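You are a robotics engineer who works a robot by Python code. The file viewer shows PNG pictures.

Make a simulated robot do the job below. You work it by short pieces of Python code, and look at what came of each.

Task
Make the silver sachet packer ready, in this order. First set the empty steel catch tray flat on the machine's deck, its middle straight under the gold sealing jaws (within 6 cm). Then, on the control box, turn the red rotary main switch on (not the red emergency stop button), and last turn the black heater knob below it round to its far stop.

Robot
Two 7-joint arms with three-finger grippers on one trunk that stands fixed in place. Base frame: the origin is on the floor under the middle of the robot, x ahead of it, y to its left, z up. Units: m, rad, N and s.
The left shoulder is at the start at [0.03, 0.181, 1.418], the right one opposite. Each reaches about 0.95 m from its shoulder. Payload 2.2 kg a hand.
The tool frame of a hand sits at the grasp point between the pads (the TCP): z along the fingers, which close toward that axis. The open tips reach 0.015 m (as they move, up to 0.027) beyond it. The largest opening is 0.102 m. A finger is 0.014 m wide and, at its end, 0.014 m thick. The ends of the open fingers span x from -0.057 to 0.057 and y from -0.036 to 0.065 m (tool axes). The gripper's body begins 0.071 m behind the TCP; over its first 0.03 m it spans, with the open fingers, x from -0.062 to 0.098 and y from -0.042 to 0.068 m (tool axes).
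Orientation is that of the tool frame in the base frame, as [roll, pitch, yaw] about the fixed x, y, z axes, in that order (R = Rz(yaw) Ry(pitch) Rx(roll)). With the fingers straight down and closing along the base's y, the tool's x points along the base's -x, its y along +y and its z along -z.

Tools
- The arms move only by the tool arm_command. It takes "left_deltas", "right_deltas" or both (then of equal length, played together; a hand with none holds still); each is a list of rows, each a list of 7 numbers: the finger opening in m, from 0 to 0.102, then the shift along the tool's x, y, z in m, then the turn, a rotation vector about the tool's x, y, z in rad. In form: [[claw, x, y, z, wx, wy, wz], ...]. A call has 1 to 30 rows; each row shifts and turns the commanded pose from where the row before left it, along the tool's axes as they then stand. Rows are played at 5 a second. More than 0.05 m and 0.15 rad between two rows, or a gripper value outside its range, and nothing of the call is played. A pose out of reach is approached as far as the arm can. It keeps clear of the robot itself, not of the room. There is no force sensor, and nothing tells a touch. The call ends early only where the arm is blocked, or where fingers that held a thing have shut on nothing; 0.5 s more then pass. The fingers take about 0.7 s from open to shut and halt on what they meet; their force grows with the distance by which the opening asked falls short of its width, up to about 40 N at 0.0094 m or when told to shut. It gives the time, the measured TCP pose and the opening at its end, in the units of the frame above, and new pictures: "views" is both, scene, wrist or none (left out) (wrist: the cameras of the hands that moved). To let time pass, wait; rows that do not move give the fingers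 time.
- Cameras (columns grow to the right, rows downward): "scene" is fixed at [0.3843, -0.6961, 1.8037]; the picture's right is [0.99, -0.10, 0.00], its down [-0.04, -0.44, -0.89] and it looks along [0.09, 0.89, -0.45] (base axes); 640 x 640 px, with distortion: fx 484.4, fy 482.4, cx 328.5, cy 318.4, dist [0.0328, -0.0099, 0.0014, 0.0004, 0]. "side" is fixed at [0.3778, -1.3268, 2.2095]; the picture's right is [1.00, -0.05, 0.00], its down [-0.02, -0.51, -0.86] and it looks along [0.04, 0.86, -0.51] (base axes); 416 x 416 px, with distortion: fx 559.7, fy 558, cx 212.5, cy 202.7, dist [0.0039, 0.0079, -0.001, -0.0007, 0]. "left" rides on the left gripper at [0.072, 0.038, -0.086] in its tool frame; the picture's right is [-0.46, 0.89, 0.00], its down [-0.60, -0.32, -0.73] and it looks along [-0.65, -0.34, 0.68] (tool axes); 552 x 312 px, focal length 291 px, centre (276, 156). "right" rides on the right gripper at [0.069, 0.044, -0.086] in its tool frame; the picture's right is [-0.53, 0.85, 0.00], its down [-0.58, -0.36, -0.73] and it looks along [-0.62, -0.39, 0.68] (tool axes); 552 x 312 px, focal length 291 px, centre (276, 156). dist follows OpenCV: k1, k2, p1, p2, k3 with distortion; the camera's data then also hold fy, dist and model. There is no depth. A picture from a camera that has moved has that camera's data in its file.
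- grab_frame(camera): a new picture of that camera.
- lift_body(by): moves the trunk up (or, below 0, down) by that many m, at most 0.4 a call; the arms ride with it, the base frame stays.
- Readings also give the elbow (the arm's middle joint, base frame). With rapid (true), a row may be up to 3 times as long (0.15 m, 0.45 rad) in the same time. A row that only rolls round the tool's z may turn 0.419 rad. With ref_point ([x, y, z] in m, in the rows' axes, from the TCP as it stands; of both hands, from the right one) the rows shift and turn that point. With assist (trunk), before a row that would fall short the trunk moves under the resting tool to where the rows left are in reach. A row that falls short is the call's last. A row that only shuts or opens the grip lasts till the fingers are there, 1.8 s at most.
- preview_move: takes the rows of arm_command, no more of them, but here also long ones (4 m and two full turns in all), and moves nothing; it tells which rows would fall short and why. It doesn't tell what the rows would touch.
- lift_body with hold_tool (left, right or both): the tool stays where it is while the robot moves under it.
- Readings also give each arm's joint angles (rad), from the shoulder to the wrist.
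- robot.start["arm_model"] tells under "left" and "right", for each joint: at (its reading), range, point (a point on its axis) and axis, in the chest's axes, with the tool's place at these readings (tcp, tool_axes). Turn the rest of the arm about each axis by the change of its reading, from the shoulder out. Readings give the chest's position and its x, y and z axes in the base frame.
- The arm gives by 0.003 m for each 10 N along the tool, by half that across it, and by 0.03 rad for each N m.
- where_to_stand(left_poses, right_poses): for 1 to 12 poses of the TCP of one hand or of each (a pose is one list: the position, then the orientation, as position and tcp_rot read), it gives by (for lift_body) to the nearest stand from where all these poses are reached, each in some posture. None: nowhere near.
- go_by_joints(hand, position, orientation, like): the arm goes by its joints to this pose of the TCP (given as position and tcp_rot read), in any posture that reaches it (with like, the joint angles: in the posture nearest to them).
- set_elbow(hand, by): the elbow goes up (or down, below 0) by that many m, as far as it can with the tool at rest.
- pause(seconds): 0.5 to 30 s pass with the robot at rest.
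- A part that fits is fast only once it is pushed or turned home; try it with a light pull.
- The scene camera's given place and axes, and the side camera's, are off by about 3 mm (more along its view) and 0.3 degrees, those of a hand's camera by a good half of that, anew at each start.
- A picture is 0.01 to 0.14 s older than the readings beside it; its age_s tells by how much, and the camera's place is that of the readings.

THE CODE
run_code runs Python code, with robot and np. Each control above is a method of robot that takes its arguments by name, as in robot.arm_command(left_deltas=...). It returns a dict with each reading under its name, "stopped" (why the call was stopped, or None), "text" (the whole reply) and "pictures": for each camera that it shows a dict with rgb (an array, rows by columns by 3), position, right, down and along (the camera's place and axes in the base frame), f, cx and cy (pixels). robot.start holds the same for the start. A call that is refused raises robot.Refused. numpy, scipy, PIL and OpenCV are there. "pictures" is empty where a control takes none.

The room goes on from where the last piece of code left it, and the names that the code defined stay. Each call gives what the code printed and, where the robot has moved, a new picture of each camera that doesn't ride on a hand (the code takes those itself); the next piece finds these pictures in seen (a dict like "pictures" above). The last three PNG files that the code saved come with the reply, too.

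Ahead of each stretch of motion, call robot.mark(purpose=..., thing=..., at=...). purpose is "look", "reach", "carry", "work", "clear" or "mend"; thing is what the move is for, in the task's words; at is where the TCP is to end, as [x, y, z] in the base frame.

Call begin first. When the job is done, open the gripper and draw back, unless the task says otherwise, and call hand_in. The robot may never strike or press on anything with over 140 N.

Request:
begin()

```text
The code runs in /workdir/runs/start0.
time_s: 0.0
left_position: [0.3348, 0.2556, 1.7162]
left_tcp_rot: [-3.141, -0.001, 3.141]
left_grip_width: 0.0999
left_joint angles: [-0.36, -0.021, -0.141, 1.419, -0.358, 1.986, 0.23]
left_elbow: [0.0329, 0.3118, 1.7724]
right_position: [0.4131, -0.0627, 1.6724]
right_tcp_rot: [3.141, -0.002, -3.141]
right_grip_width: 0.0995
right_joint angles: [-0.628, 0.264, -0.035, 1.276, -0.291, 1.836, 0.579]
right_elbow: [0.1353, -0.2319, 1.7738]
trunk travel left (down, up): [-0.502, 0.038]
chest position: [0.0022, 0.0012, 1.4176]
chest axes: [[1.0, 0.0, -0.002], [0.0, 1.0, -0.0006], [0.002, 0.0006, 1.0]]
at 0 s; pictures: scene, side
```

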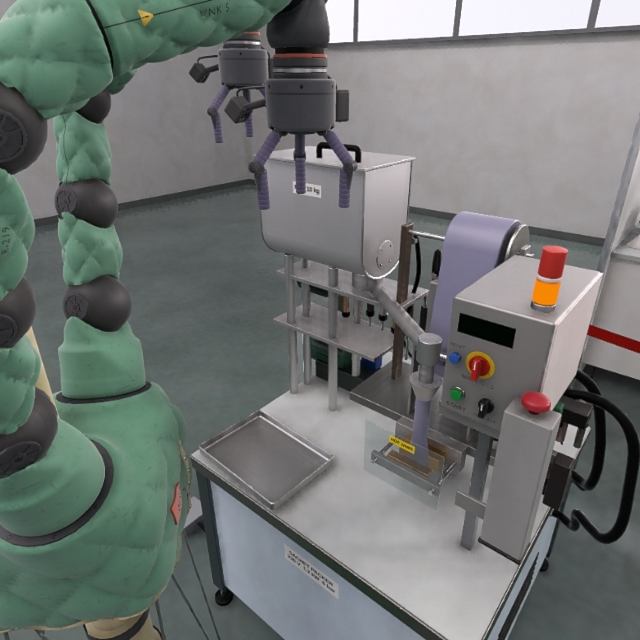

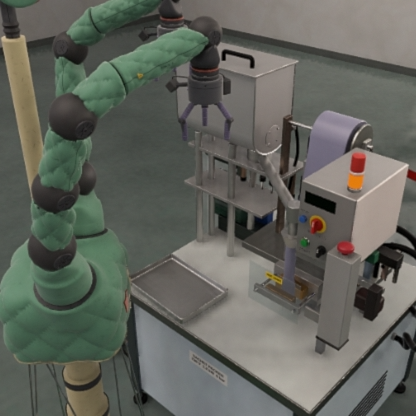

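```python
import cv2, json
from PIL import Image
print(robot.start.keys())
print(robot.start['arm_model'])
P={}
for c in ['scene','side','left','right']:
    r=robot.grab_frame(camera=c)
    p=r['pictures'][c]; P[c]=p
    print(c,{k:v for k,v in p.items() if k!='rgb'})
    Image.fromarray(p['rgb']).save(f'{c}0.png')
def crop(p,x0,y0,x1,y1,s,name):
    im=Image.fromarray(p['rgb']).crop((x0,y0,x1,y1)).resize((int((x1-x0)*s),int((y1-y0)*s)),Image.BICUBIC); im.save(name)
crop(P['scene'],170,200,640,640,2.4,'c.png')
```

```text
dict_keys(['stopped', 'text', 'time_s', 'left_position', 'left_tcp_rot', 'left_grip_width', 'left_joint angles', 'left_elbow', 'right_position', 'right_tcp_rot', 'right_grip_width', 'right_joint angles', 'right_elbow', 'trunk travel left (down, up)', 'chest position', 'chest axes', 'pictures', 'arm_model'])
{'left': {'at': [-0.35989, -0.02042, -0.14102, 1.41825, -0.35832, 1.98636, 0.23108], 'range': [[-2.25147, 2.25147], [-1.46608, 2.05949], [-0.45379, 1.65806], [0.03491, 2.56563], [-2.86234, 2.86234], [-2.00713, 2.00713], [-3.00197, 3.00197]], 'point': [[0.0275, 0.123, -0.1559], [0.0272, 0.1804, 0.0015], [0.0232, 0.2457, 0.1769], [0.0299, 0.3086, 0.3572], [0.1172, 0.3017, 0.4347], [0.3262, 0.2526, 0.5302], [0.3264, 0.2526, 0.4602]], 'axis': [[-0.0019, 0.3423, 0.9396], [0.3529, 0.8794, -0.3197], [0.3529, 0.8794, -0.3197], [0.3529, 0.8794, -0.3197], [-0.8894, 0.2091, -0.4065], [0.2285, 0.9735, 0.0009], [-0.0031, -0.0002, 1.0]], 'slides': [False, False, False, False, False, False, False], 'tcp': [0.3269, 0.2526, 0.3017], 'tool_axes': [[-1.0, -0.0005, -0.0031], [-0.0005, 1.0, 0.0002], [0.0031, 0.0002, -1.0]]}, 'right': {'at': [-0.62779, 0.26354, -0.03473, 1.27549, -0.29199, 1.83644, 0.57875], 'range': [[-2.25147, 2.25147], [-1.46608, 2.05949], [-0.45379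, 1.65806], [0.03491, 2.56563], [-2.86234, 2.86234], [-2.00713, 2.00713], [-3.00197, 3.00197]], 'point': [[0.0275, -0.1246, -0.156], [0.0272, -0.1821, 0.0013], [0.0663, -0.2173, 0.1809], [0.1303, -0.2331, 0.3602], [0.2174, -0.1892, 0.4247], [0.407, -0.0652, 0.487], [0.4072, -0.0651, 0.417]], 'axis': [[0.0019, 0.3435, -0.9392], [-0.5879, 0.7601, 0.2768], [-0.5879, 0.7601, 0.2768], [-0.5879, 0.7601, 0.2768], [0.807, 0.5276, 0.2653], [-0.547, 0.8371, -0.0008], [0.0028, 0.0008, -1.0]], 'slides': [False, False, False, False, False, False, False], 'tcp': [0.4077, -0.065, 0.2585], 'tool_axes': [[-1.0, 0.0, -0.0028], [0.0, 1.0, 0.0008], [0.0028, 0.0008, -1.0]]}}
scene {'position': array([ 0.3843, -0.6961,  1.8037]), 'right': array([ 0.9949, -0.1007,  0.    ]), 'down': array([-0.045 , -0.4447, -0.8946]), 'along': array([ 0.0901,  0.89  , -0.4469]), 'f': 484.4, 'cx': 328.5, 'cy': 318.4, 'fy': 482.4, 'dist': array([ 0.0328, -0.0099,  0.0014,  0.0004,  0.    ]), 'model': 'radial', 'age_s': 0.068}
side {'position': array([ 0.3778, -1.3268,  2.2095]), 'right': array([ 0.9989, -0.0473,  0.    ]), 'down': array([-0.0241, -0.5086, -0.8607]), 'along': array([ 0.0407,  0.8597, -0.5092]), 'f': 559.7, 'cx': 212.5, 'cy': 202.7, 'fy': 558.0, 'dist': array([ 0.0039,  0.0079, -0.001 , -0.0007,  0.    ]), 'model': 'radial', 'age_s': 0.098}
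left {'position': array([0.2628, 0.2924, 1.802 ]), 'right': array([ 4.648e-01,  8.854e-01, -7.000e-04]), 'down': array([ 0.6049, -0.3169,  0.7305]), 'along': array([ 0.6466, -0.3399, -0.683 ]), 'f': 290.7, 'cx': 276.0, 'cy': 156.0, 'age_s': 0.053}
right {'position': array([ 0.345 , -0.0202,  1.7587]), 'right': array([ 0.5345,  0.8452, -0.0018]), 'down': array([ 0.5773, -0.3635,  0.7312]), 'along': array([ 0.6173, -0.3918, -0.6822]), 'f': 290.7, 'cx': 276.0, 'cy': 156.0, 'age_s': 0.036}
at 0 s; pictures: left0.png, right0.png, c.png
```

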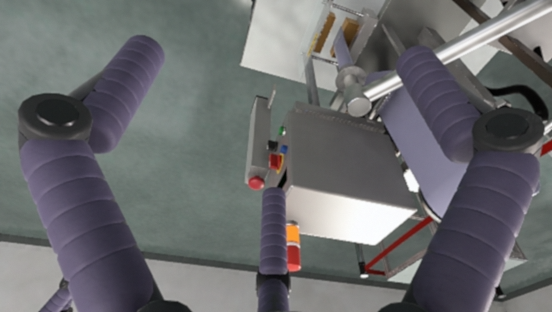

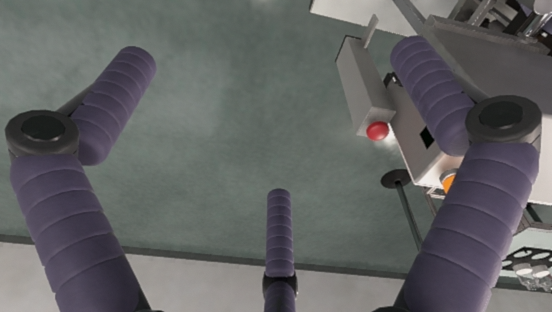

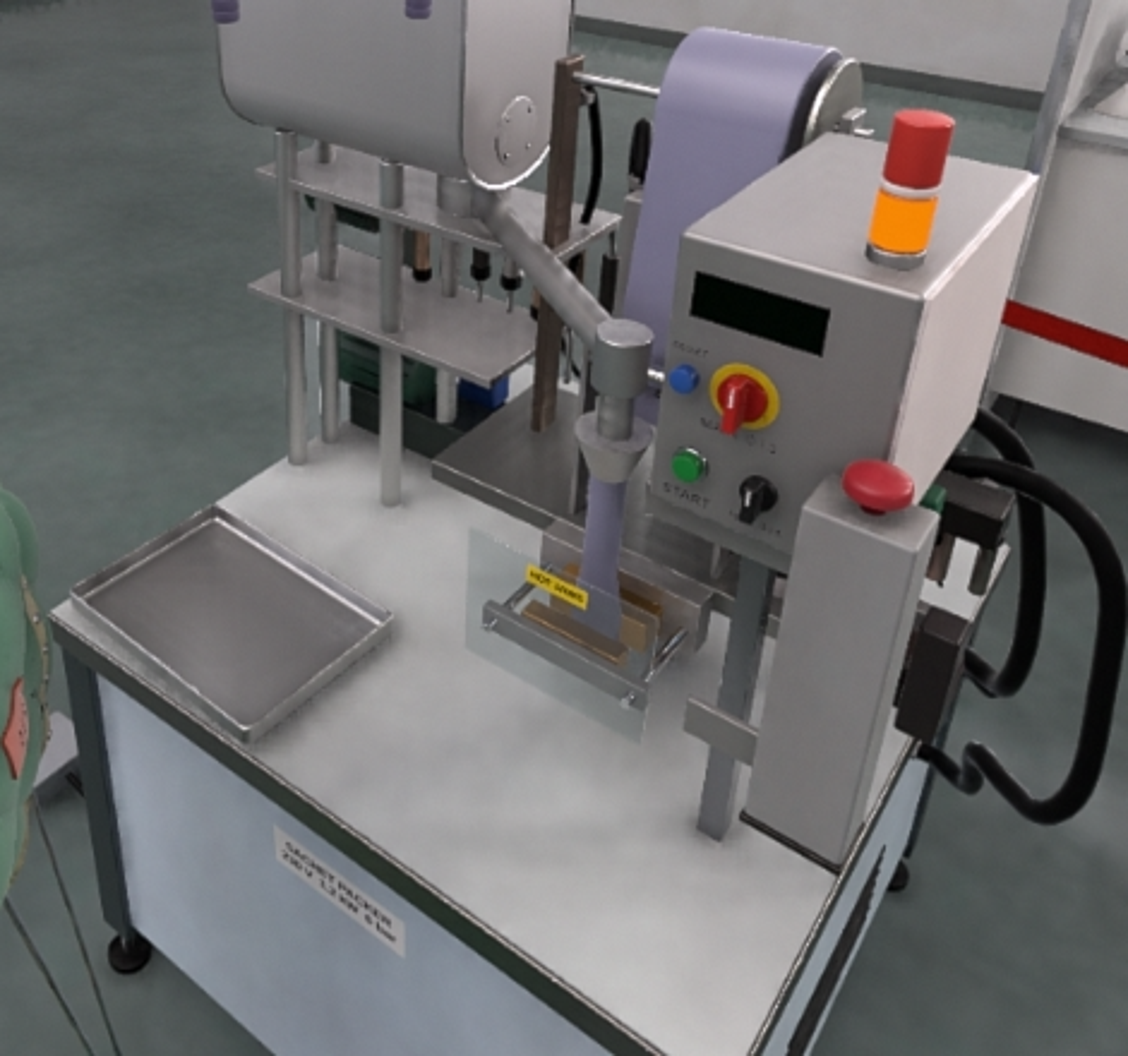

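```python
def avg(c,n=8):
    ps=[robot.grab_frame(camera=c)['pictures'][c] for i in range(n)]
    p=dict(ps[-1]); p['rgb']=np.mean([q['rgb'].astype(float) for q in ps],0).round().astype(np.uint8); return p
for c in P: P[c]=avg(c)
from PIL import ImageDraw
def crop(p,x0,y0,x1,y1,s,name,step=20,pts=None):
    im=Image.fromarray(p['rgb']).crop((x0,y0,x1,y1)).resize((int((x1-x0)*s),int((y1-y0)*s)),Image.LANCZOS)
    d=ImageDraw.Draw(im)
    for x in range((x0//step+1)*step,x1,step):
        X=(x-x0+.5)*s; d.line([X,0,X,8],fill=(255,255,0)); d.text((X+2,8),str(x),fill=(255,255,0))
        for y in range((y0//step+1)*step,y1,step):
            Y=(y-y0+.5)*s; d.ellipse([X-1,Y-1,X+1,Y+1],fill=(0,255,255))
    for y in range((y0//step+1)*step,y1,step):
        Y=(y-y0+.5)*s; d.line([0,Y,8,Y],fill=(255,255,0)); d.text((10,Y-5),str(y),fill=(255,255,0))
    if pts is not None:
        for u,v in pts:
            X=(u-x0+.5)*s;Y=(v-y0+.5)*s; d.line([X-4,Y,X+4,Y],fill=(255,0,255)); d.line([X,Y-4,X,Y+4],fill=(255,0,255))
    im.save(name)
crop(P['scene'],180,380,360,530,6,'a.png')
crop(P['side'],120,230,250,340,8,'b.png',10)
crop(P['left'],220,0,440,280,4,'c.png')
print(robot.grab_frame(camera='side')['text'])
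```

```text
taken
at 0 s; pictures: a.png, b.png, c.png
```

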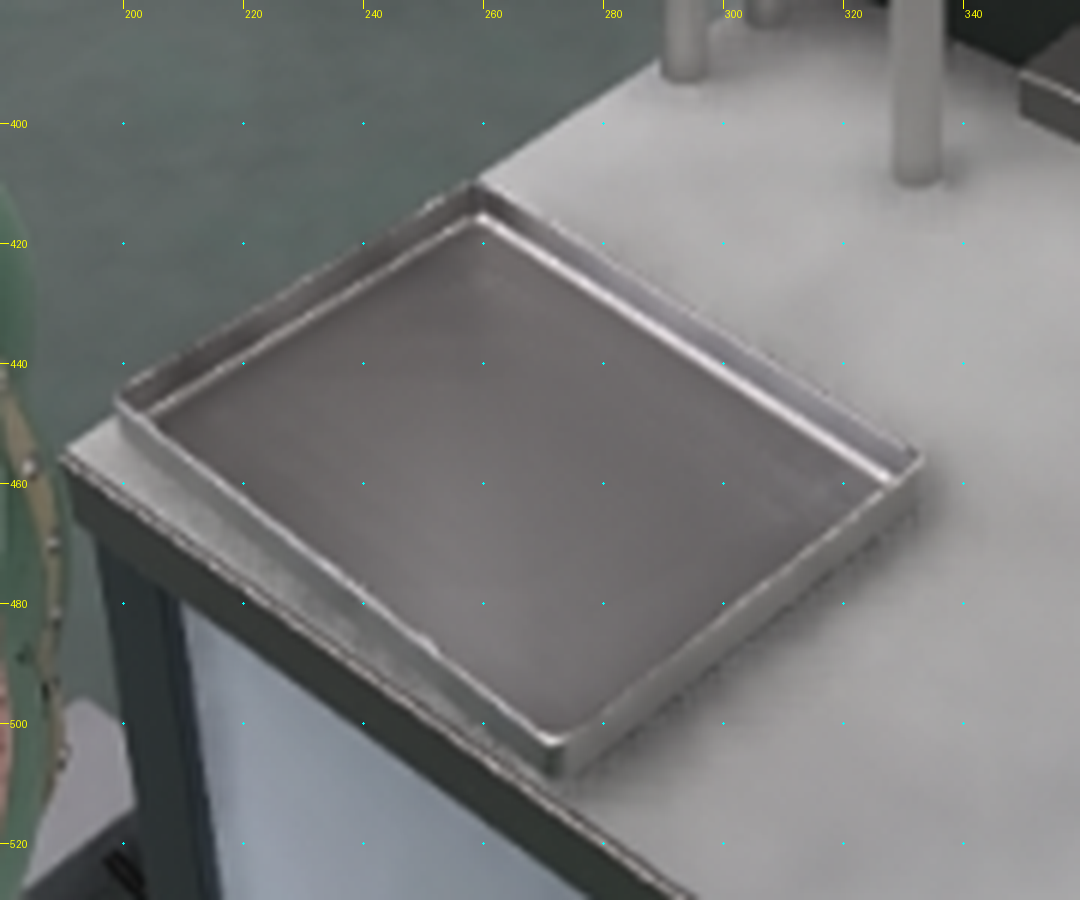

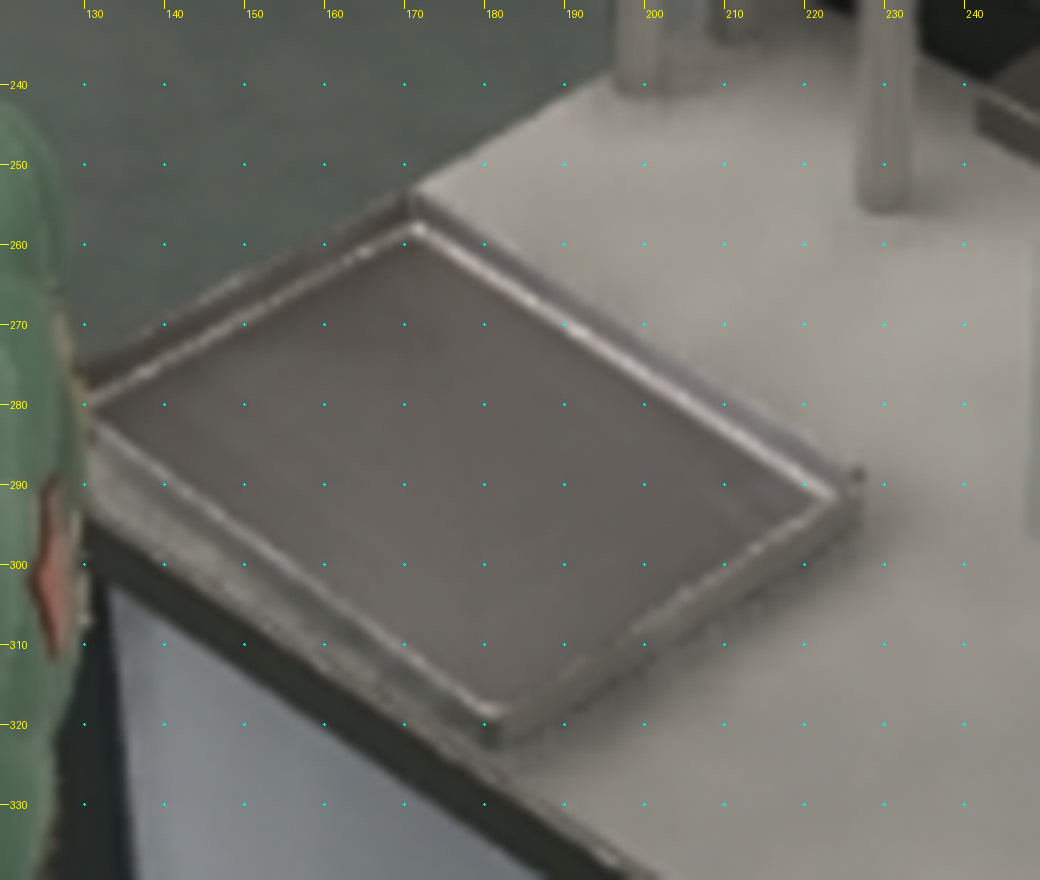

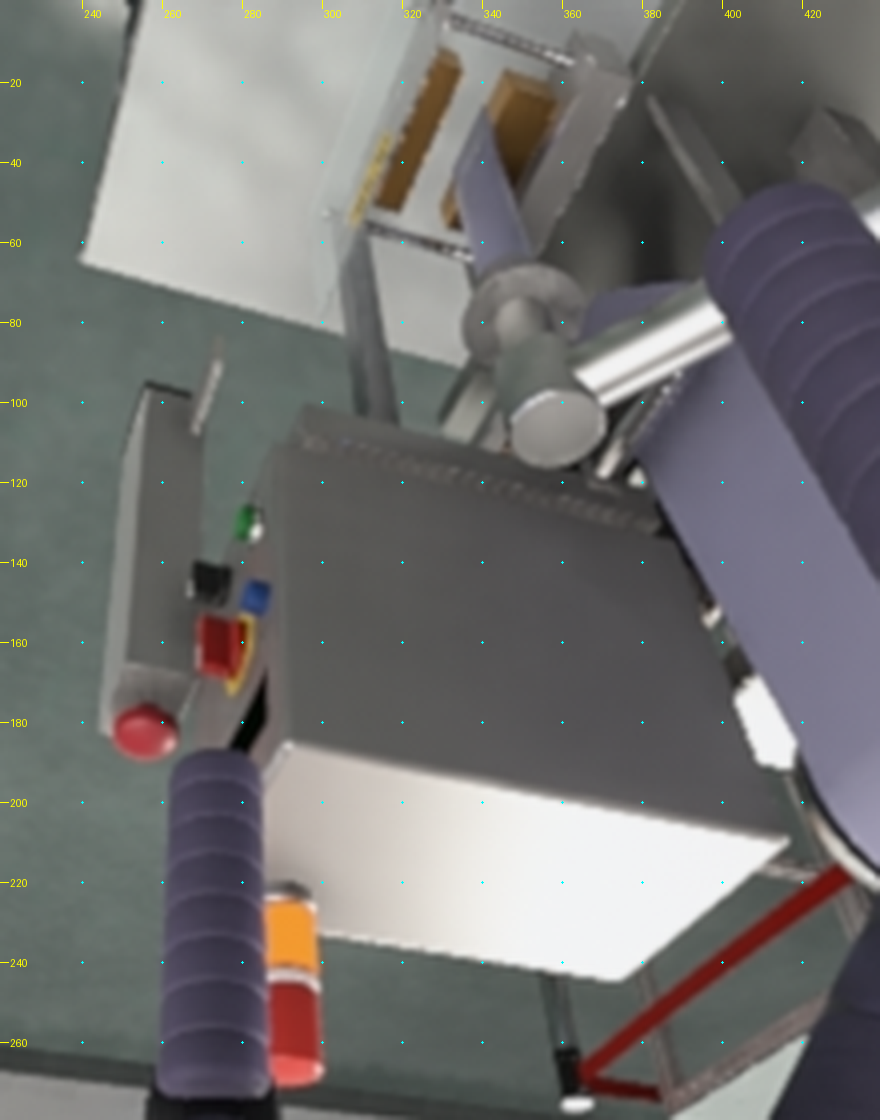

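```python
crop(P['scene'],350,380,560,570,5,'a.png',10)
crop(P['side'],240,230,380,370,7,'b.png',10)
crop(P['scene'],430,240,620,450,5,'c.png',10)
```

```text
at 0 s; pictures: a.png, b.png, c.png
```

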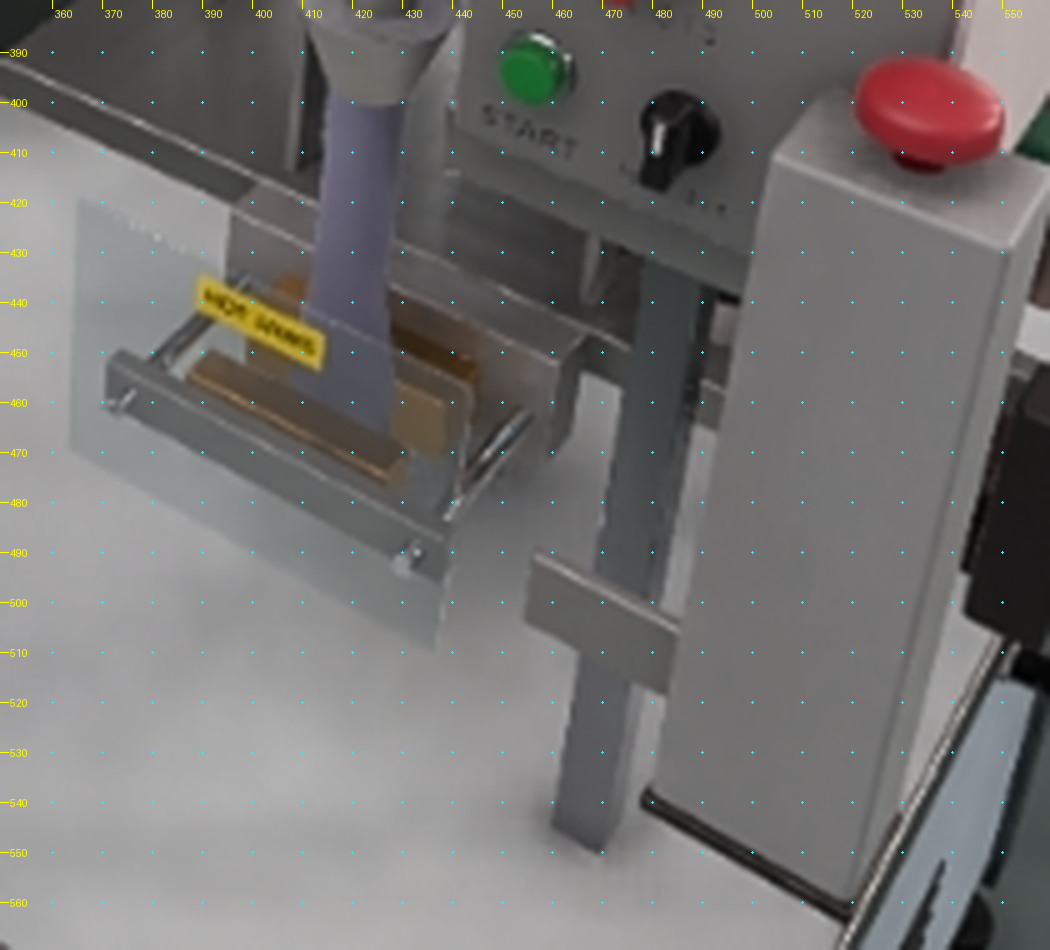

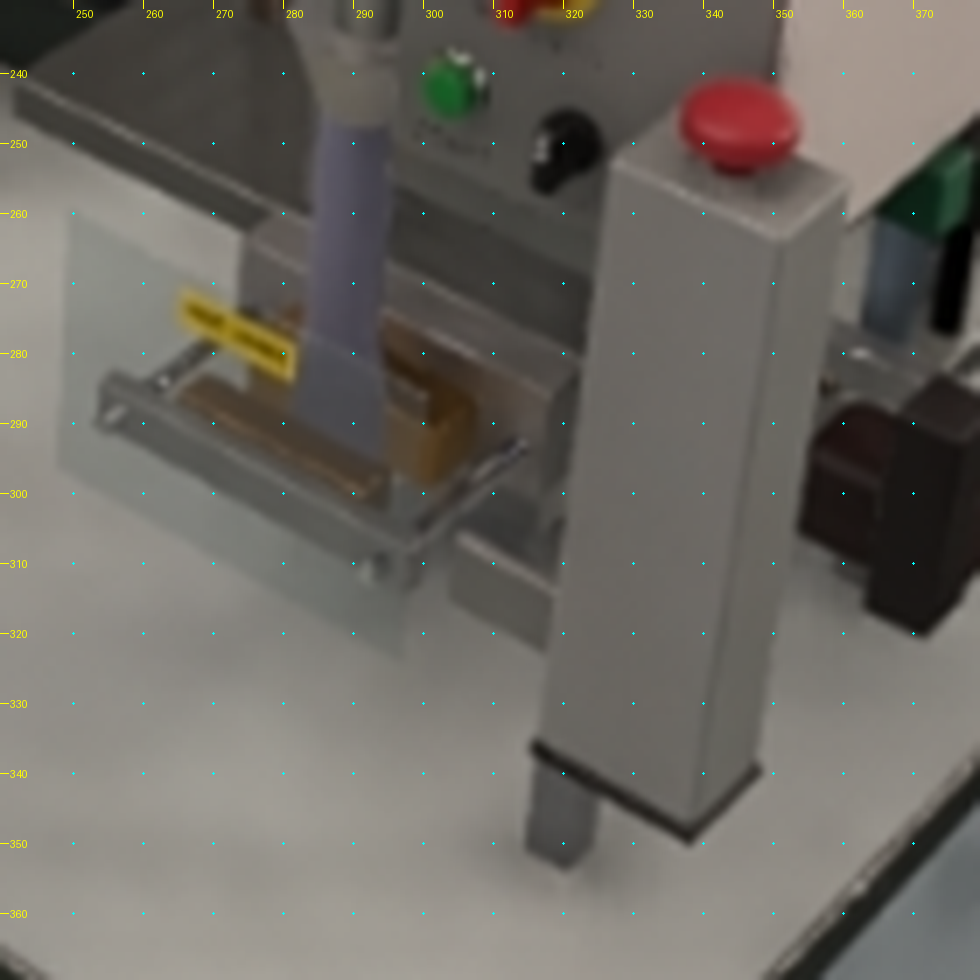

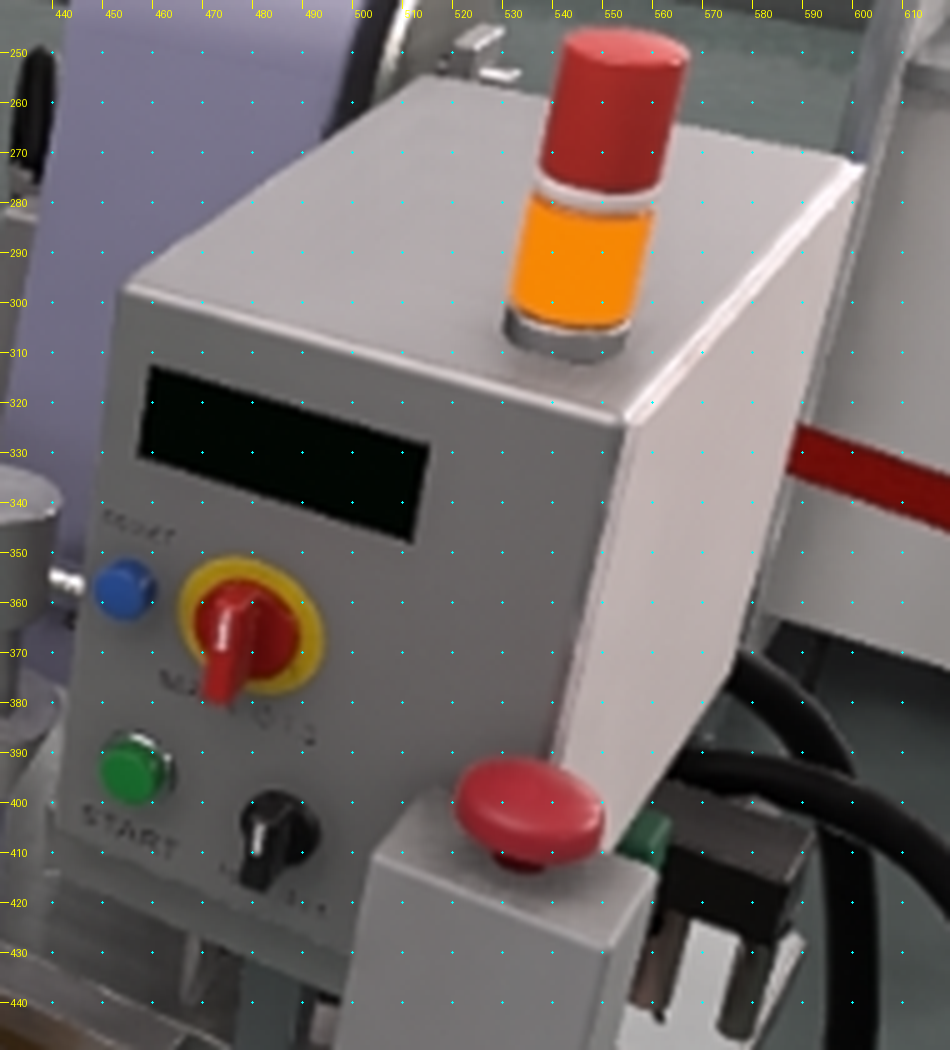

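```python
crop(P['scene'],440,335,520,430,11,'a.png',10)
crop(P['side'],290,140,416,280,7,'b.png',10)
crop(P['right'],290,0,552,220,4,'c.png',10)
```

```text
at 0 s; pictures: a.png, b.png, c.png
```

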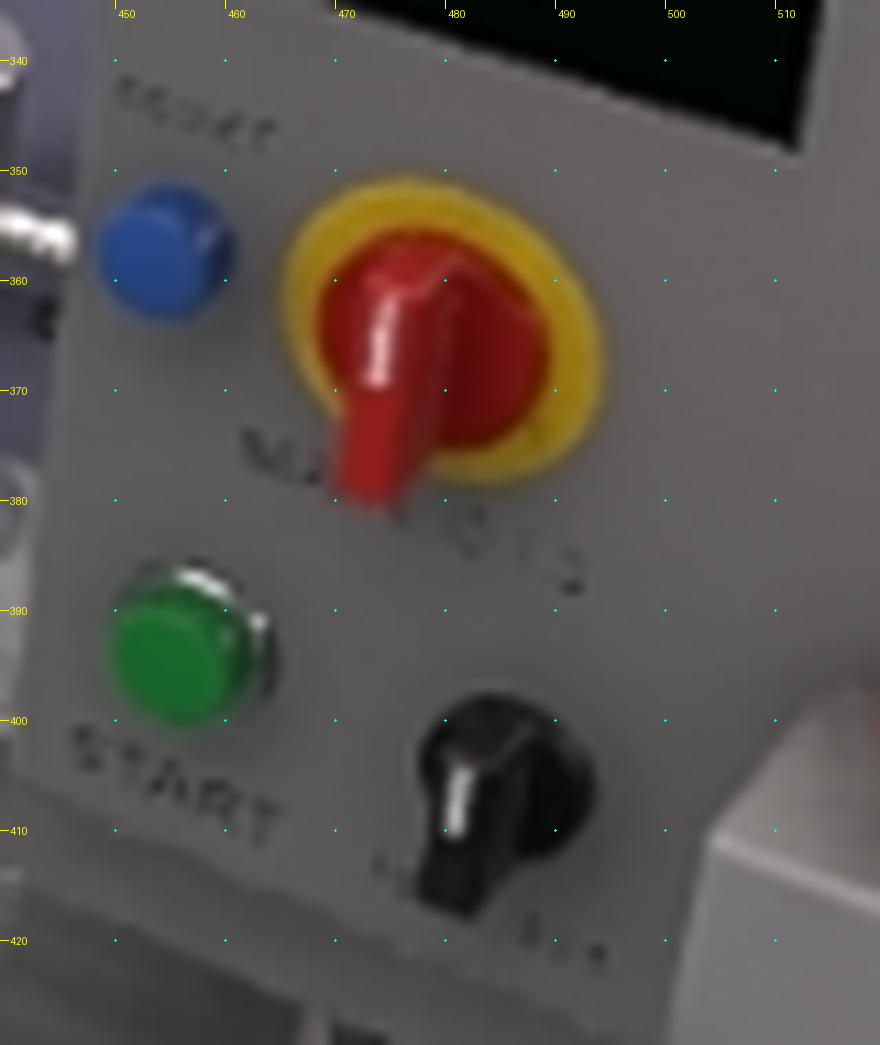

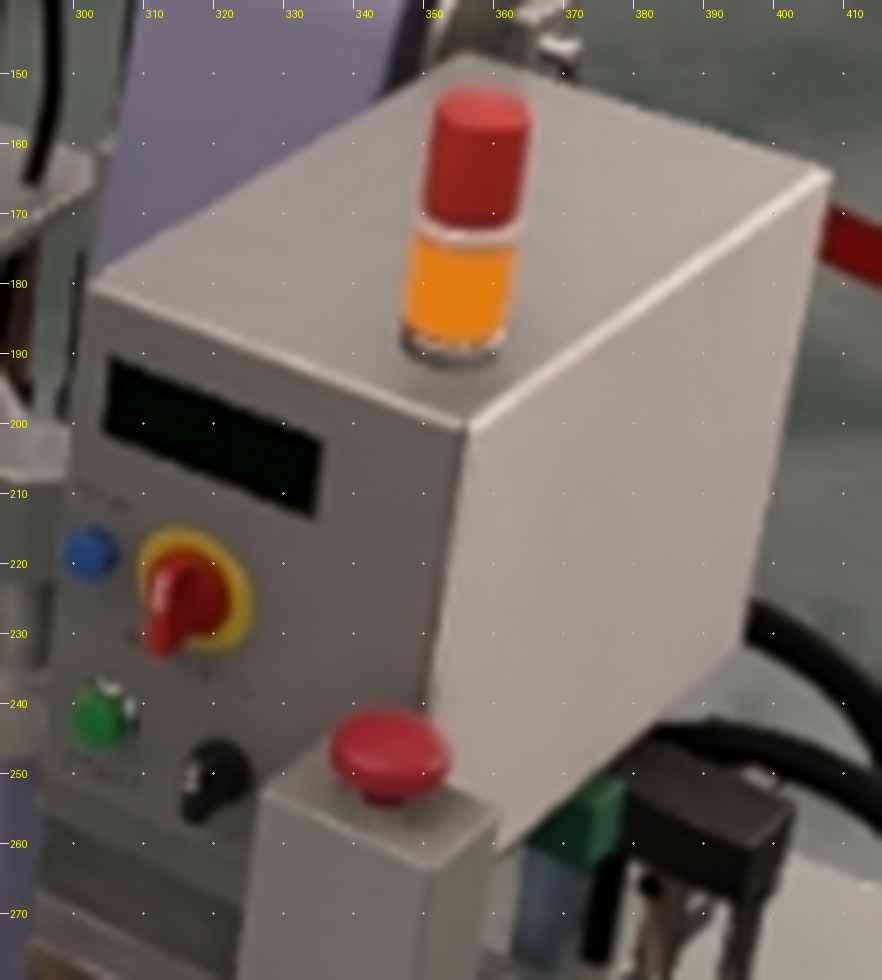

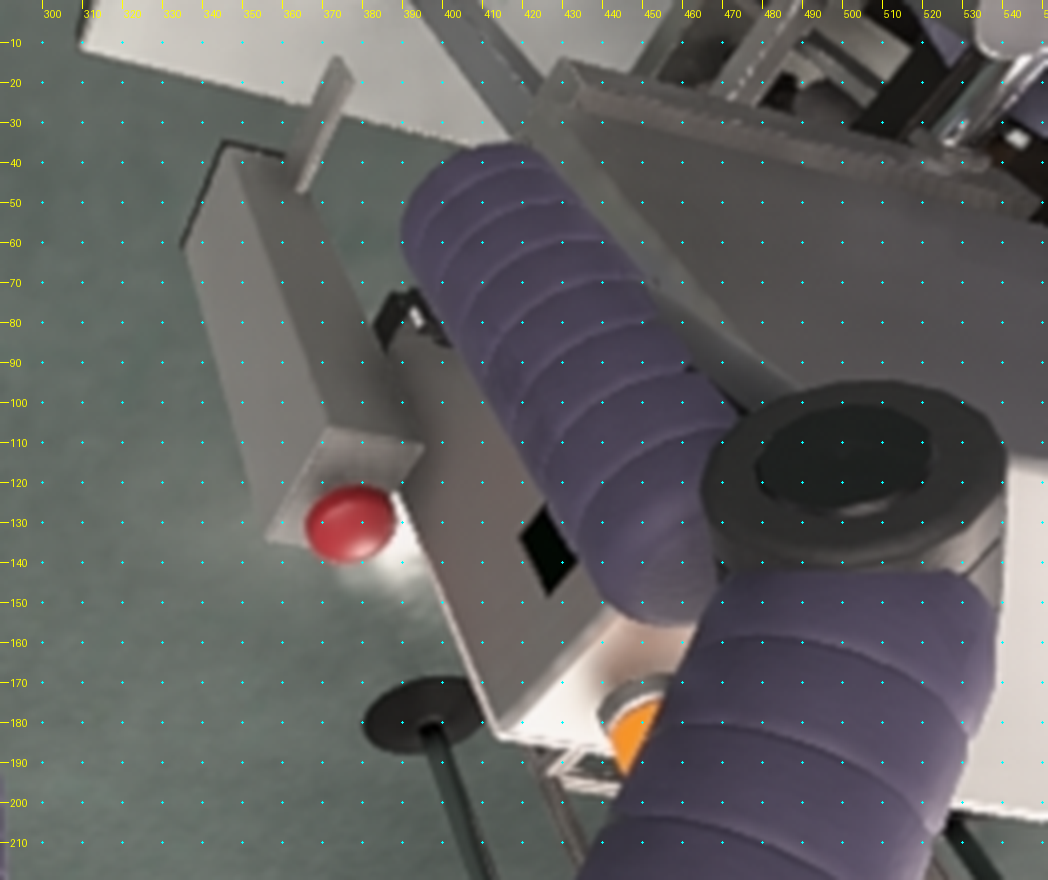

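```python
np.set_printoptions(precision=4,suppress=True,linewidth=160)
from scipy.optimize import least_squares
from scipy.spatial.transform import Rotation as Rot
def K(p): return np.array([[p['f'],0,p['cx']],[0,p.get('fy',p['f']),p['cy']],[0,0,1.]])
def RC(p): return np.array([p['right'],p['down'],p['along']])
def ray(p,uv):
    n=cv2.undistortPoints(np.array([[uv]],float),K(p),np.array(p.get('dist',np.zeros(5)),float))[0,0]
    d=RC(p).T@np.array([n[0],n[1],1]); return np.array(p['position']),d/np.linalg.norm(d)
def proj(p,X):
    X=np.atleast_2d(np.array(X,float)); Xc=(X-p['position'])@RC(p).T
    return cv2.projectPoints(Xc,np.zeros(3),np.zeros(3),K(p),np.array(p.get('dist',np.zeros(5)),float))[0][:,0]
def tri(obs):
    f=lambda X: np.concatenate([proj(p,X)[0]-np.array(uv) for p,uv in obs])
    A=np.zeros((3,3));b=np.zeros(3)
    for p,uv in obs:
        o,d=ray(p,uv);M=np.eye(3)-np.outer(d,d);A+=M;b+=M@o
    s=least_squares(f,np.linalg.solve(A,b)); return s.x,s.fun
def onz(p,uv,z):
    o,d=ray(p,uv); return o+d*(z-o[2])/d[2]
O={
'tray_far':dict(scene=(259.3,409.2),side=(171,253)),
'tray_right':dict(scene=(333.3,455.7),side=(227.3,289)),
'tray_near':dict(scene=(271.8,503.2),side=(181.3,318.6)),
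'tray_nearbot':dict(scene=(272,509.2),side=(181.3,323.2)),
'post1':dict(scene=(332.3,408.3),side=(229.8,254.6)),
'boxTL':dict(scene=(454.6,297),side=(302.4,180.3),left=(291.5,185.7)),
'boxTR':dict(scene=(554.8,323.8),side=(356.3,200.6),right=(414,183.3)),
'boxBL':dict(scene=(514.5,254.3),side=(356,147),left=(416.5,209.5)),
'boxBR':dict(scene=(602,273),side=(408.2,164.5),left=(375,244.5)),
'estop':dict(scene=(535.5,400.3),side=(345.2,246.6),left=(255.5,182.5),right=(377,130.3)),
'eTL':dict(scene=(504.5,410.7),side=(327.2,252.6),right=(371.5,106),left=(251,165)),
'eTR':dict(scene=(550.7,429),side=(351,263.3),right=(356,134)),
'eTLb':dict(right=(395,111),scene=(514,398.4)),
'eBL':dict(scene=(477.8,538.6),side=(315.4,336),right=(345.2,35),left=(256,95)),
'tab':dict(scene=(456.8,490),side=(305,306),right=(376.5,19)),
'knobtipbot':dict(scene=(480,416.3),side=(317.2,256),right=(384,81)),
'green':dict(scene=(455.6,394.4),side=(303.7,242.5),left=(279.8,130)),
'blue':dict(scene=(453.7,358.3),side=(301.8,218.9),left=(280.7,148.4)),
'redhandle':dict(scene=(473.8,370),side=(312.3,227),left=(269.5,160.7)),
'blackhandle':dict(scene=(480.8,410.4),side=(316.8,252.8),left=(267.4,144.3)),
'jawF_L':dict(scene=(389.3,452),side=(267,284.7),left=(332.5,13.5)),
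'jawF_R':dict(scene=(430,473),side=(293.5,298.5),left=(316.5,51.7)),
'jawB_L':dict(scene=(406.3,434.6),side=(281.5,273),left=(358,24)),
'glassTR':dict(scene=(443.3,457),side=(300.5,286.3),left=(301.3,52.8)),
'glassBR':dict(scene=(436.8,510),side=(297,323.7)),
'glassTL':dict(scene=(365.6,419),side=(249.2,259)),
'glassBL':dict(scene=(363.4,468.8),side=(247.8,296.3)),
'label':dict(scene=(402,444),side=(273.6,277.5),left=(312.3,44)),
'pole':dict(scene=(469.8,550.3),side=(320.4,353.7)),
'deckFR':dict(left=(239.5,64.5),right=(309.5,11.5)),
}
X={}
for k,o in O.items():
    X[k],r=tri([(P[c],uv) for c,uv in o.items()]); print(k,X[k],r.round(1))
```

```text
tray_far [0.2902 0.6137 0.8203] [ 0.6  0.5 -0.8 -0.7]
tray_right [0.5264 0.5338 0.6753] [ 0.5 -0.3 -0.6  0.3]
tray_near [0.329  0.3006 0.7314] [ 1.1  0.2 -1.5 -0.2]
tray_nearbot [0.3283 0.304  0.7046] [ 1.1  0.1 -1.5 -0.2]
post1 [0.5755 1.0121 0.5069] [ 0.4 -0.4 -0.5  0.5]
boxTL [0.7019 0.0979 1.437 ] [ 1.4  0.3 -2.  -0.7  0.1 -0.3]
boxTR [ 0.8236 -0.0322  1.4409] [ 1.6  0.6 -2.6 -0.7  0.5 -0.1]
boxBL [0.9158 0.3127 1.4381] [ 1.6  0.6 -2.4 -0.3  0.4  0.2]
boxBR [1.0448 0.1871 1.4362] [ 1.8  0.4 -2.5 -0.9  0.4 -0.6]
estop [ 0.8033 -0.0577  1.3064] [ 0.8  1.6 -2.5 -0.7 -0.5  0.8  1.7  0.5]
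eTL [ 0.7579 -0.0479  1.2805] [ 0.9  1.5 -2.3 -0.7  1.8  0.3 -1.   0.7]
eTR [ 0.8108 -0.1037  1.2835] [ 1.2  1.  -2.4 -1.1  0.9  0.3]
eTLb [ 0.7889 -0.0141  1.2838] [-0.2 -0.5  0.3 -0.3]
eBL [ 0.7544 -0.0475  0.9614] [ 1.   1.5 -2.  -1.3  1.8 -0.2 -0.7  0.7]
tab [0.7326 0.0332 1.0132] [ 0.6  1.1 -2.  -0.8  0.9  0.7]
knobtipbot [ 0.7378 -0.01    1.2428] [ 2.6  0.3 -3.2 -1.   0.1 -0.9]
green [0.7161 0.0667 1.2376] [ 1.   0.7 -2.  -0.7  0.5  0.4]
blue [0.7052 0.0738 1.3178] [ 0.9  0.6 -2.  -0.4  0.5  0.5]
redhandle [0.7285 0.03   1.318 ] [ 1.2  0.5 -1.9 -0.8  0.2 -0.1]
blackhandle [0.7462 0.013  1.2373] [ 1.   0.7 -1.8 -0.9  0.4  0.1]
jawF_L [0.6477 0.2829 0.9009] [ 0.4  0.9 -2.  -0.5  0.8  1. ]
jawF_R [0.7332 0.1955 0.905 ] [ 0.7  0.4 -1.3 -0.4  0.4  0.2]
jawB_L [0.7094 0.341  0.9069] [ 0.9  0.7 -2.1 -0.3  0.6  0.7]
glassTR [0.7325 0.1655 0.9719] [-6.7  4.6 -5.7  2.5  8.6 13.5]
glassBR [0.7535 0.1749 0.7995] [ 0.3 -0.3 -0.4  0.4]
glassTL [0.5934 0.3548 0.9627] [ 0.2 -0.4 -0.3  0.5]
glassBL [0.5927 0.3509 0.7861] [ 0.4 -0.3 -0.5  0.4]
label [0.6575 0.2035 0.9973] [ 0.8  0.7 -1.5 -0.7  0.4  0.3]
pole [0.8452 0.1448 0.6758] [ 0.2 -0.2 -0.3  0.3]
deckFR [ 0.747  -0.1364  0.6884] [-0.2 -0.2  0.2  0.2]
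at 0 s; pictures: none, as the robot has not moved
```

```python
crop(P['side'],110,220,416,416,4,'a.png',20)
crop(P['scene'],170,380,640,640,2.6,'b.png',20)
crop(P['scene'],170,0,400,230,5,'c.png',20)
```

```text
at 0 s; pictures: a.png, b.png, c.png
```

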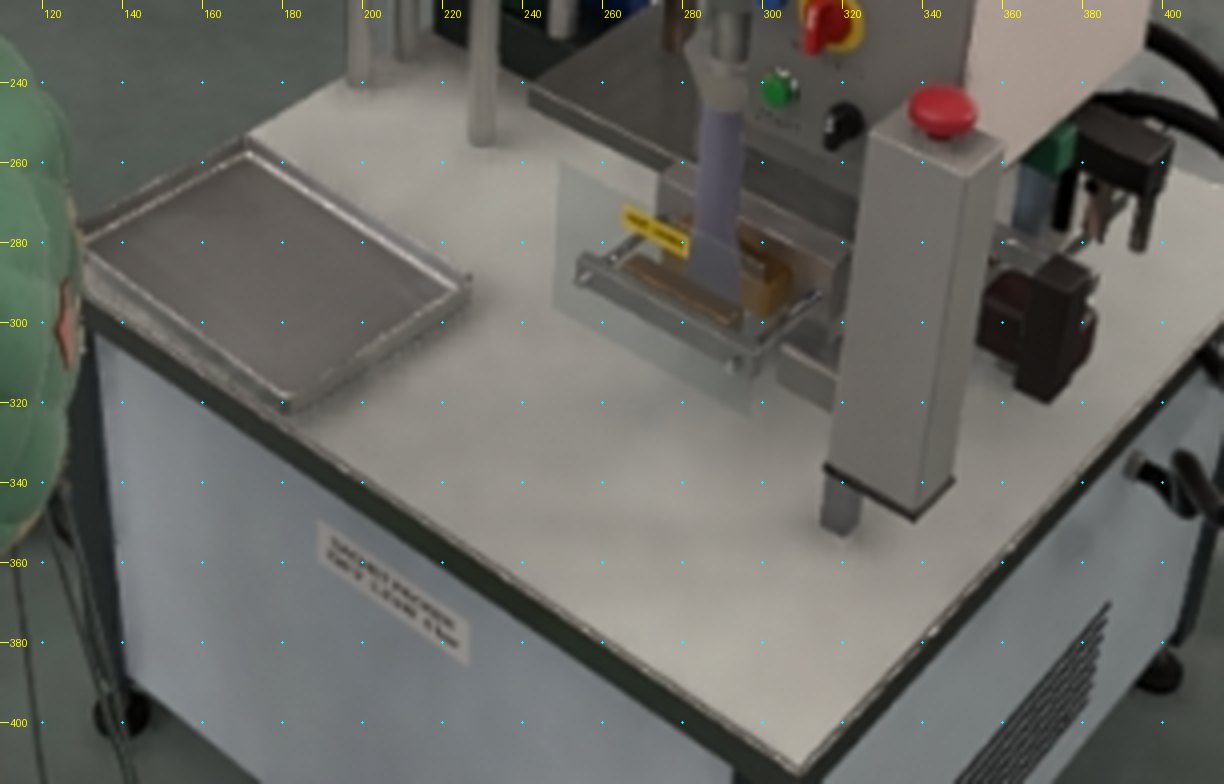

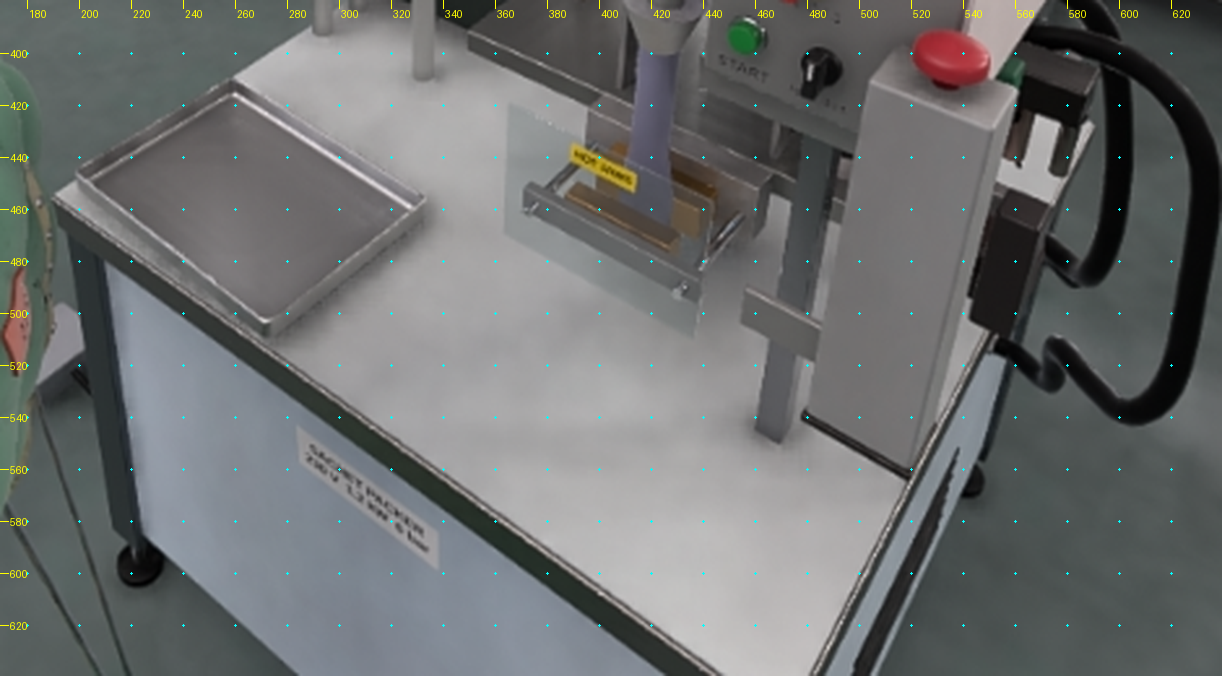

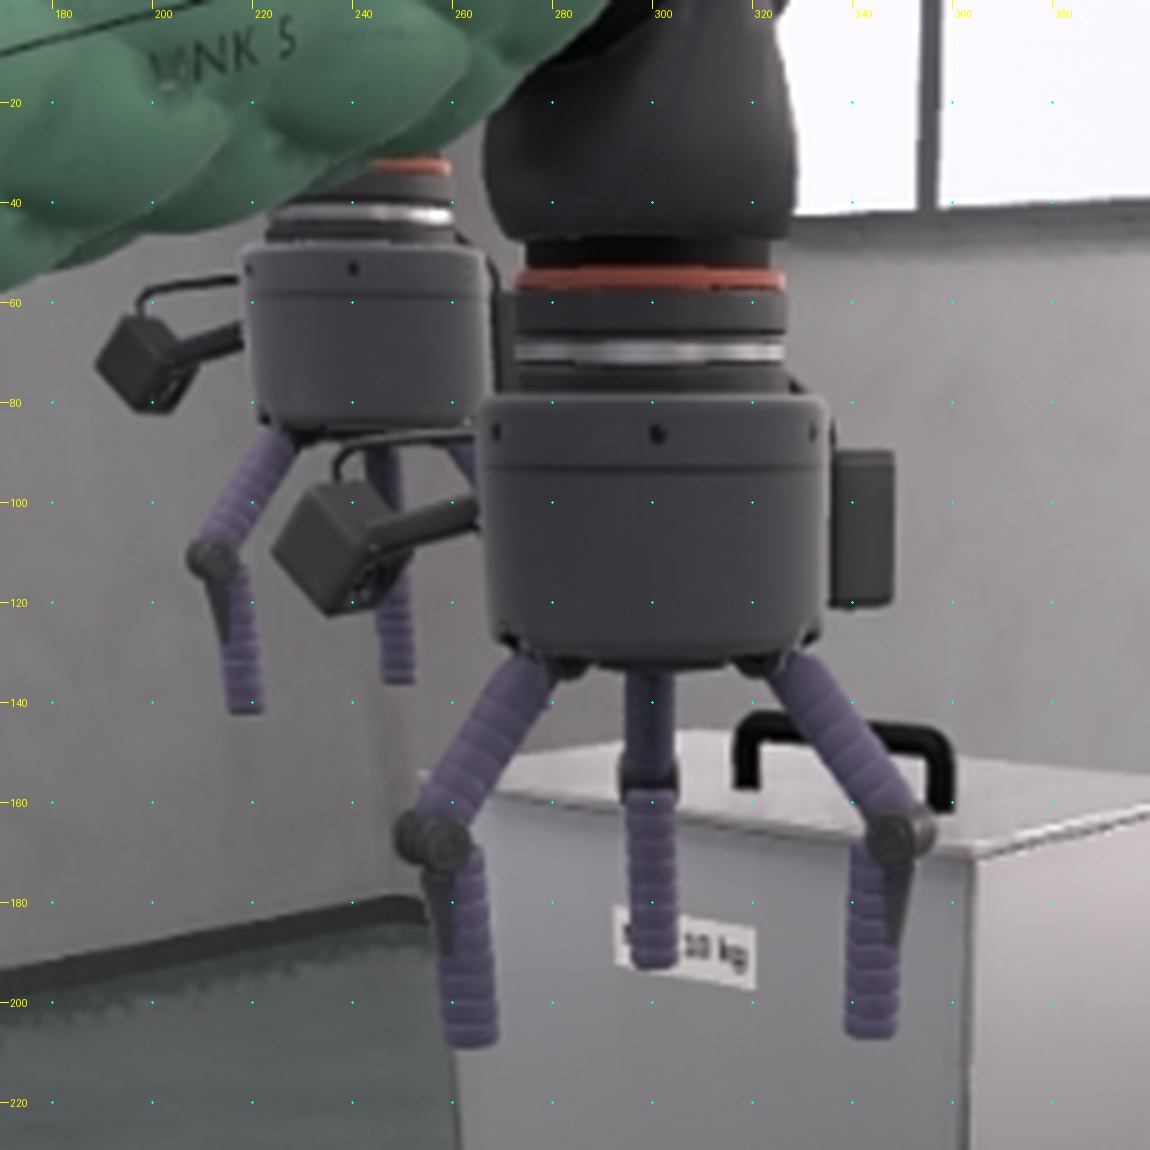

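```python
O['deckFR']['side']=(309.8,413.3)
O['glassTR']=dict(scene=(443.3,457),side=(300.5,286.3))
O['deckFL']=dict(scene=(189.3,455.3))
O['tray_left']=dict(scene=(198.6,445.8))
O['deckF1']=dict(scene=(443.5,638.5))
O['deckR1']=dict(scene=(483,639))
O['deckR2']=dict(scene=(552.5,508.5))
O['deckF2']=dict(side=(197.7,338))
O['deckR3']=dict(side=(375,341.5))
X['deckFL']=onz(P['scene'],O['deckFL']['scene'],.68)
for k in ['tray_left','deckF1','deckR1','deckR2']: X[k]=onz(P['scene'],O[k]['scene'],.69)
for k in ['deckF2','deckR3']: X[k]=onz(P['side'],O[k]['side'],.69)
def pert(p,d):
    q=dict(p); R=Rot.from_rotvec(d[3:]).as_matrix()
    q['position']=p['position']+d[:3]
    for a in ['right','down','along']: q[a]=R@p[a]
    return q
def MF(yaw): # columns U (right), D (depth), Z
    return np.array([[np.sin(yaw),np.cos(yaw),0],[-np.cos(yaw),np.sin(yaw),0],[0,0,1]])
groups=[(2,['deckFR','deckFL','deckF1','deckF2','deckR1','deckR2','deckR3','pole','post1','tray_nearbot']),
(1,['deckFR','deckFL','deckF1','deckF2']),(0,['deckFR','deckR1','deckR2','deckR3']),
(2,['boxTL','boxTR','boxBL','boxBR']),(1,['boxTL','boxTR']),(1,['boxBL','boxBR']),(0,['boxTL','boxBL']),(0,['boxTR','boxBR']),
(2,['tray_far','tray_right','tray_near','tray_left']),(0,['tray_near','tray_nearbot']),(1,['tray_near','tray_nearbot']),
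(1,['glassTR','glassTL','glassBR','glassBL','label']),(0,['glassTR','glassBR']),(0,['glassTL','glassBL']),(2,['glassTR','glassTL']),(2,['glassBR','glassBL']),
(1,['jawF_L','jawF_R']),(2,['jawF_L','jawF_R']),(2,['eTL','eTR','eTLb']),(1,['eTL','eTR','eBL']),(0,['eTL','eTLb','eBL'])]
def BA(P,O,X,groups):
    cs=list(P); ks=list(O); n=len(cs)*6
    def f(v):
        Q={c:pert(P[c],v[i*6:i*6+6]) for i,c in enumerate(cs)}
        Y=dict(zip(ks,v[n+1:].reshape(-1,3))); M=MF(v[n]); r=[]
        for i,c in enumerate(cs):
            s=(.003,.004) if c in('scene','side') else (.002,.003)
            r+=list(v[i*6:i*6+3]/s[0])+list(v[i*6+3:i*6+6]/s[1])
            kk=[k for k in ks if c in O[k]]
            if kk: r+=list(((proj(Q[c],[Y[k] for k in kk])-np.array([O[k][c] for k in kk]))/.6).ravel())
        for a,g in groups:
            w=np.array([Y[k]@M[:,a] for k in g]); r+=list((w-w.mean())/.0015)
        return np.array(r)
    v0=np.concatenate([np.zeros(n),[.77],np.ravel([X[k] for k in ks])])
    s=least_squares(f,v0,x_scale='jac'); s=least_squares(f,s.x,loss='soft_l1',x_scale='jac'); v=s.x
    print('rms',np.sqrt(np.mean(s.fun**2)),np.abs(s.fun).max()); print(v[:n].reshape(-1,6), np.degrees(v[n]))
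    return {c:pert(P[c],v[i*6:i*6+6]) for i,c in enumerate(cs)},dict(zip(ks,v[n+1:].reshape(-1,3))),v[n],dict(zip(cs,v[:n].reshape(-1,6)))
Q,Y,yaw,dcam=BA(P,O,X,groups); M=MF(yaw)
for k in Y: print(k,Y[k],Y[k]@M)
```

```text
rms 0.49547157997193325 3.916982653062746
[[-0.0002 -0.0036  0.0007  0.0017  0.0021 -0.0013]
 [-0.0008  0.001   0.0006  0.0008  0.0008  0.0041]
 [ 0.0002 -0.0009 -0.     -0.0005 -0.0009 -0.0017]
 [ 0.0002  0.002  -0.0005  0.0012 -0.0009  0.002 ]] 44.902421836120524
tray_far [0.278  0.741  0.7292] [-0.3286  0.7199  0.7292]
tray_right [0.5164 0.4749 0.7293] [0.0281 0.701  0.7293]
tray_near [0.3249 0.3046 0.7292] [0.0136 0.4451 0.7292]
tray_nearbot [0.3246 0.3047 0.7056] [0.0133 0.445  0.7056]
post1 [0.5444 0.7495 0.7055] [-0.1466  0.9147  0.7055]
boxTL [0.6999 0.0963 1.4389] [0.4258 0.5638 1.4389]
boxTR [ 0.8248 -0.0296  1.4399] [0.6032 0.5633 1.4399]
boxBL [0.9135 0.3103 1.44  ] [0.425  0.8661 1.44  ]
boxBR [1.0409 0.1835 1.439 ] [0.6048 0.8668 1.439 ]
estop [ 0.8027 -0.057   1.3068] [0.607  0.5284 1.3068]
eTL [ 0.7568 -0.047   1.281 ] [0.5675 0.5029 1.281 ]
eTR [ 0.8113 -0.1019  1.2819] [0.6449 0.5028 1.2819]
eTLb [ 0.7921 -0.0107  1.2807] [0.5667 0.5535 1.2807]
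eBL [ 0.7539 -0.0466  0.9612] [0.5652 0.5011 0.9612]
tab [0.7319 0.0357 1.0119] [0.4914 0.5436 1.0119]
knobtipbot [ 0.7397 -0.0071  1.2406] [0.5272 0.5189 1.2406]
green [0.7139 0.0648 1.2398] [0.458  0.5514 1.2398]
blue [0.7032 0.0721 1.3197] [0.4453 0.5489 1.3197]
redhandle [0.7265 0.0282 1.3198] [0.4929 0.5345 1.3198]
blackhandle [0.7439 0.0109 1.2393] [0.5174 0.5346 1.2393]
jawF_L [0.6446 0.2793 0.9067] [0.2572 0.6538 0.9067]
jawF_R [0.7303 0.1934 0.9079] [0.3785 0.6538 0.9079]
jawB_L [0.706  0.3378 0.9117] [0.2591 0.7385 0.9117]
glassTR [0.7315 0.1249 1.0218] [0.4279 0.6063 1.0218]
glassBR [0.732  0.125  0.8539] [0.4282 0.6067 0.8539]
glassTL [0.5773 0.2799 1.0221] [0.2092 0.6065 1.0221]
glassBL [0.577  0.2798 0.8537] [0.2091 0.6062 0.8537]
label [0.6549 0.2015 1.0006] [0.3196 0.6061 1.0006]
pole [0.8308 0.1211 0.7057] [0.5007 0.674  0.7057]
deckFR [ 0.7416 -0.1319  0.7051] [0.617  0.4322 0.7051]
deckFL [0.0575 0.5539 0.7052] [-0.3518  0.4317  0.7052]
tray_left [0.0874 0.5674 0.7292] [-0.3402  0.4625  0.7292]
deckF1 [ 0.6947 -0.0841  0.7058] [0.55   0.4327 0.7058]
deckR1 [ 0.78   -0.093   0.7056] [0.6165 0.4869 0.7056]
deckR2 [1.1096 0.2306 0.7053] [0.6199 0.9487 0.7053]
deckF2 [0.3876 0.2231 0.7054] [0.1155 0.432  0.7054]
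deckR3 [1.0465 0.173  0.7058] [0.6162 0.8634 0.7058]
at 0 s; pictures: none, as the robot has not moved
```

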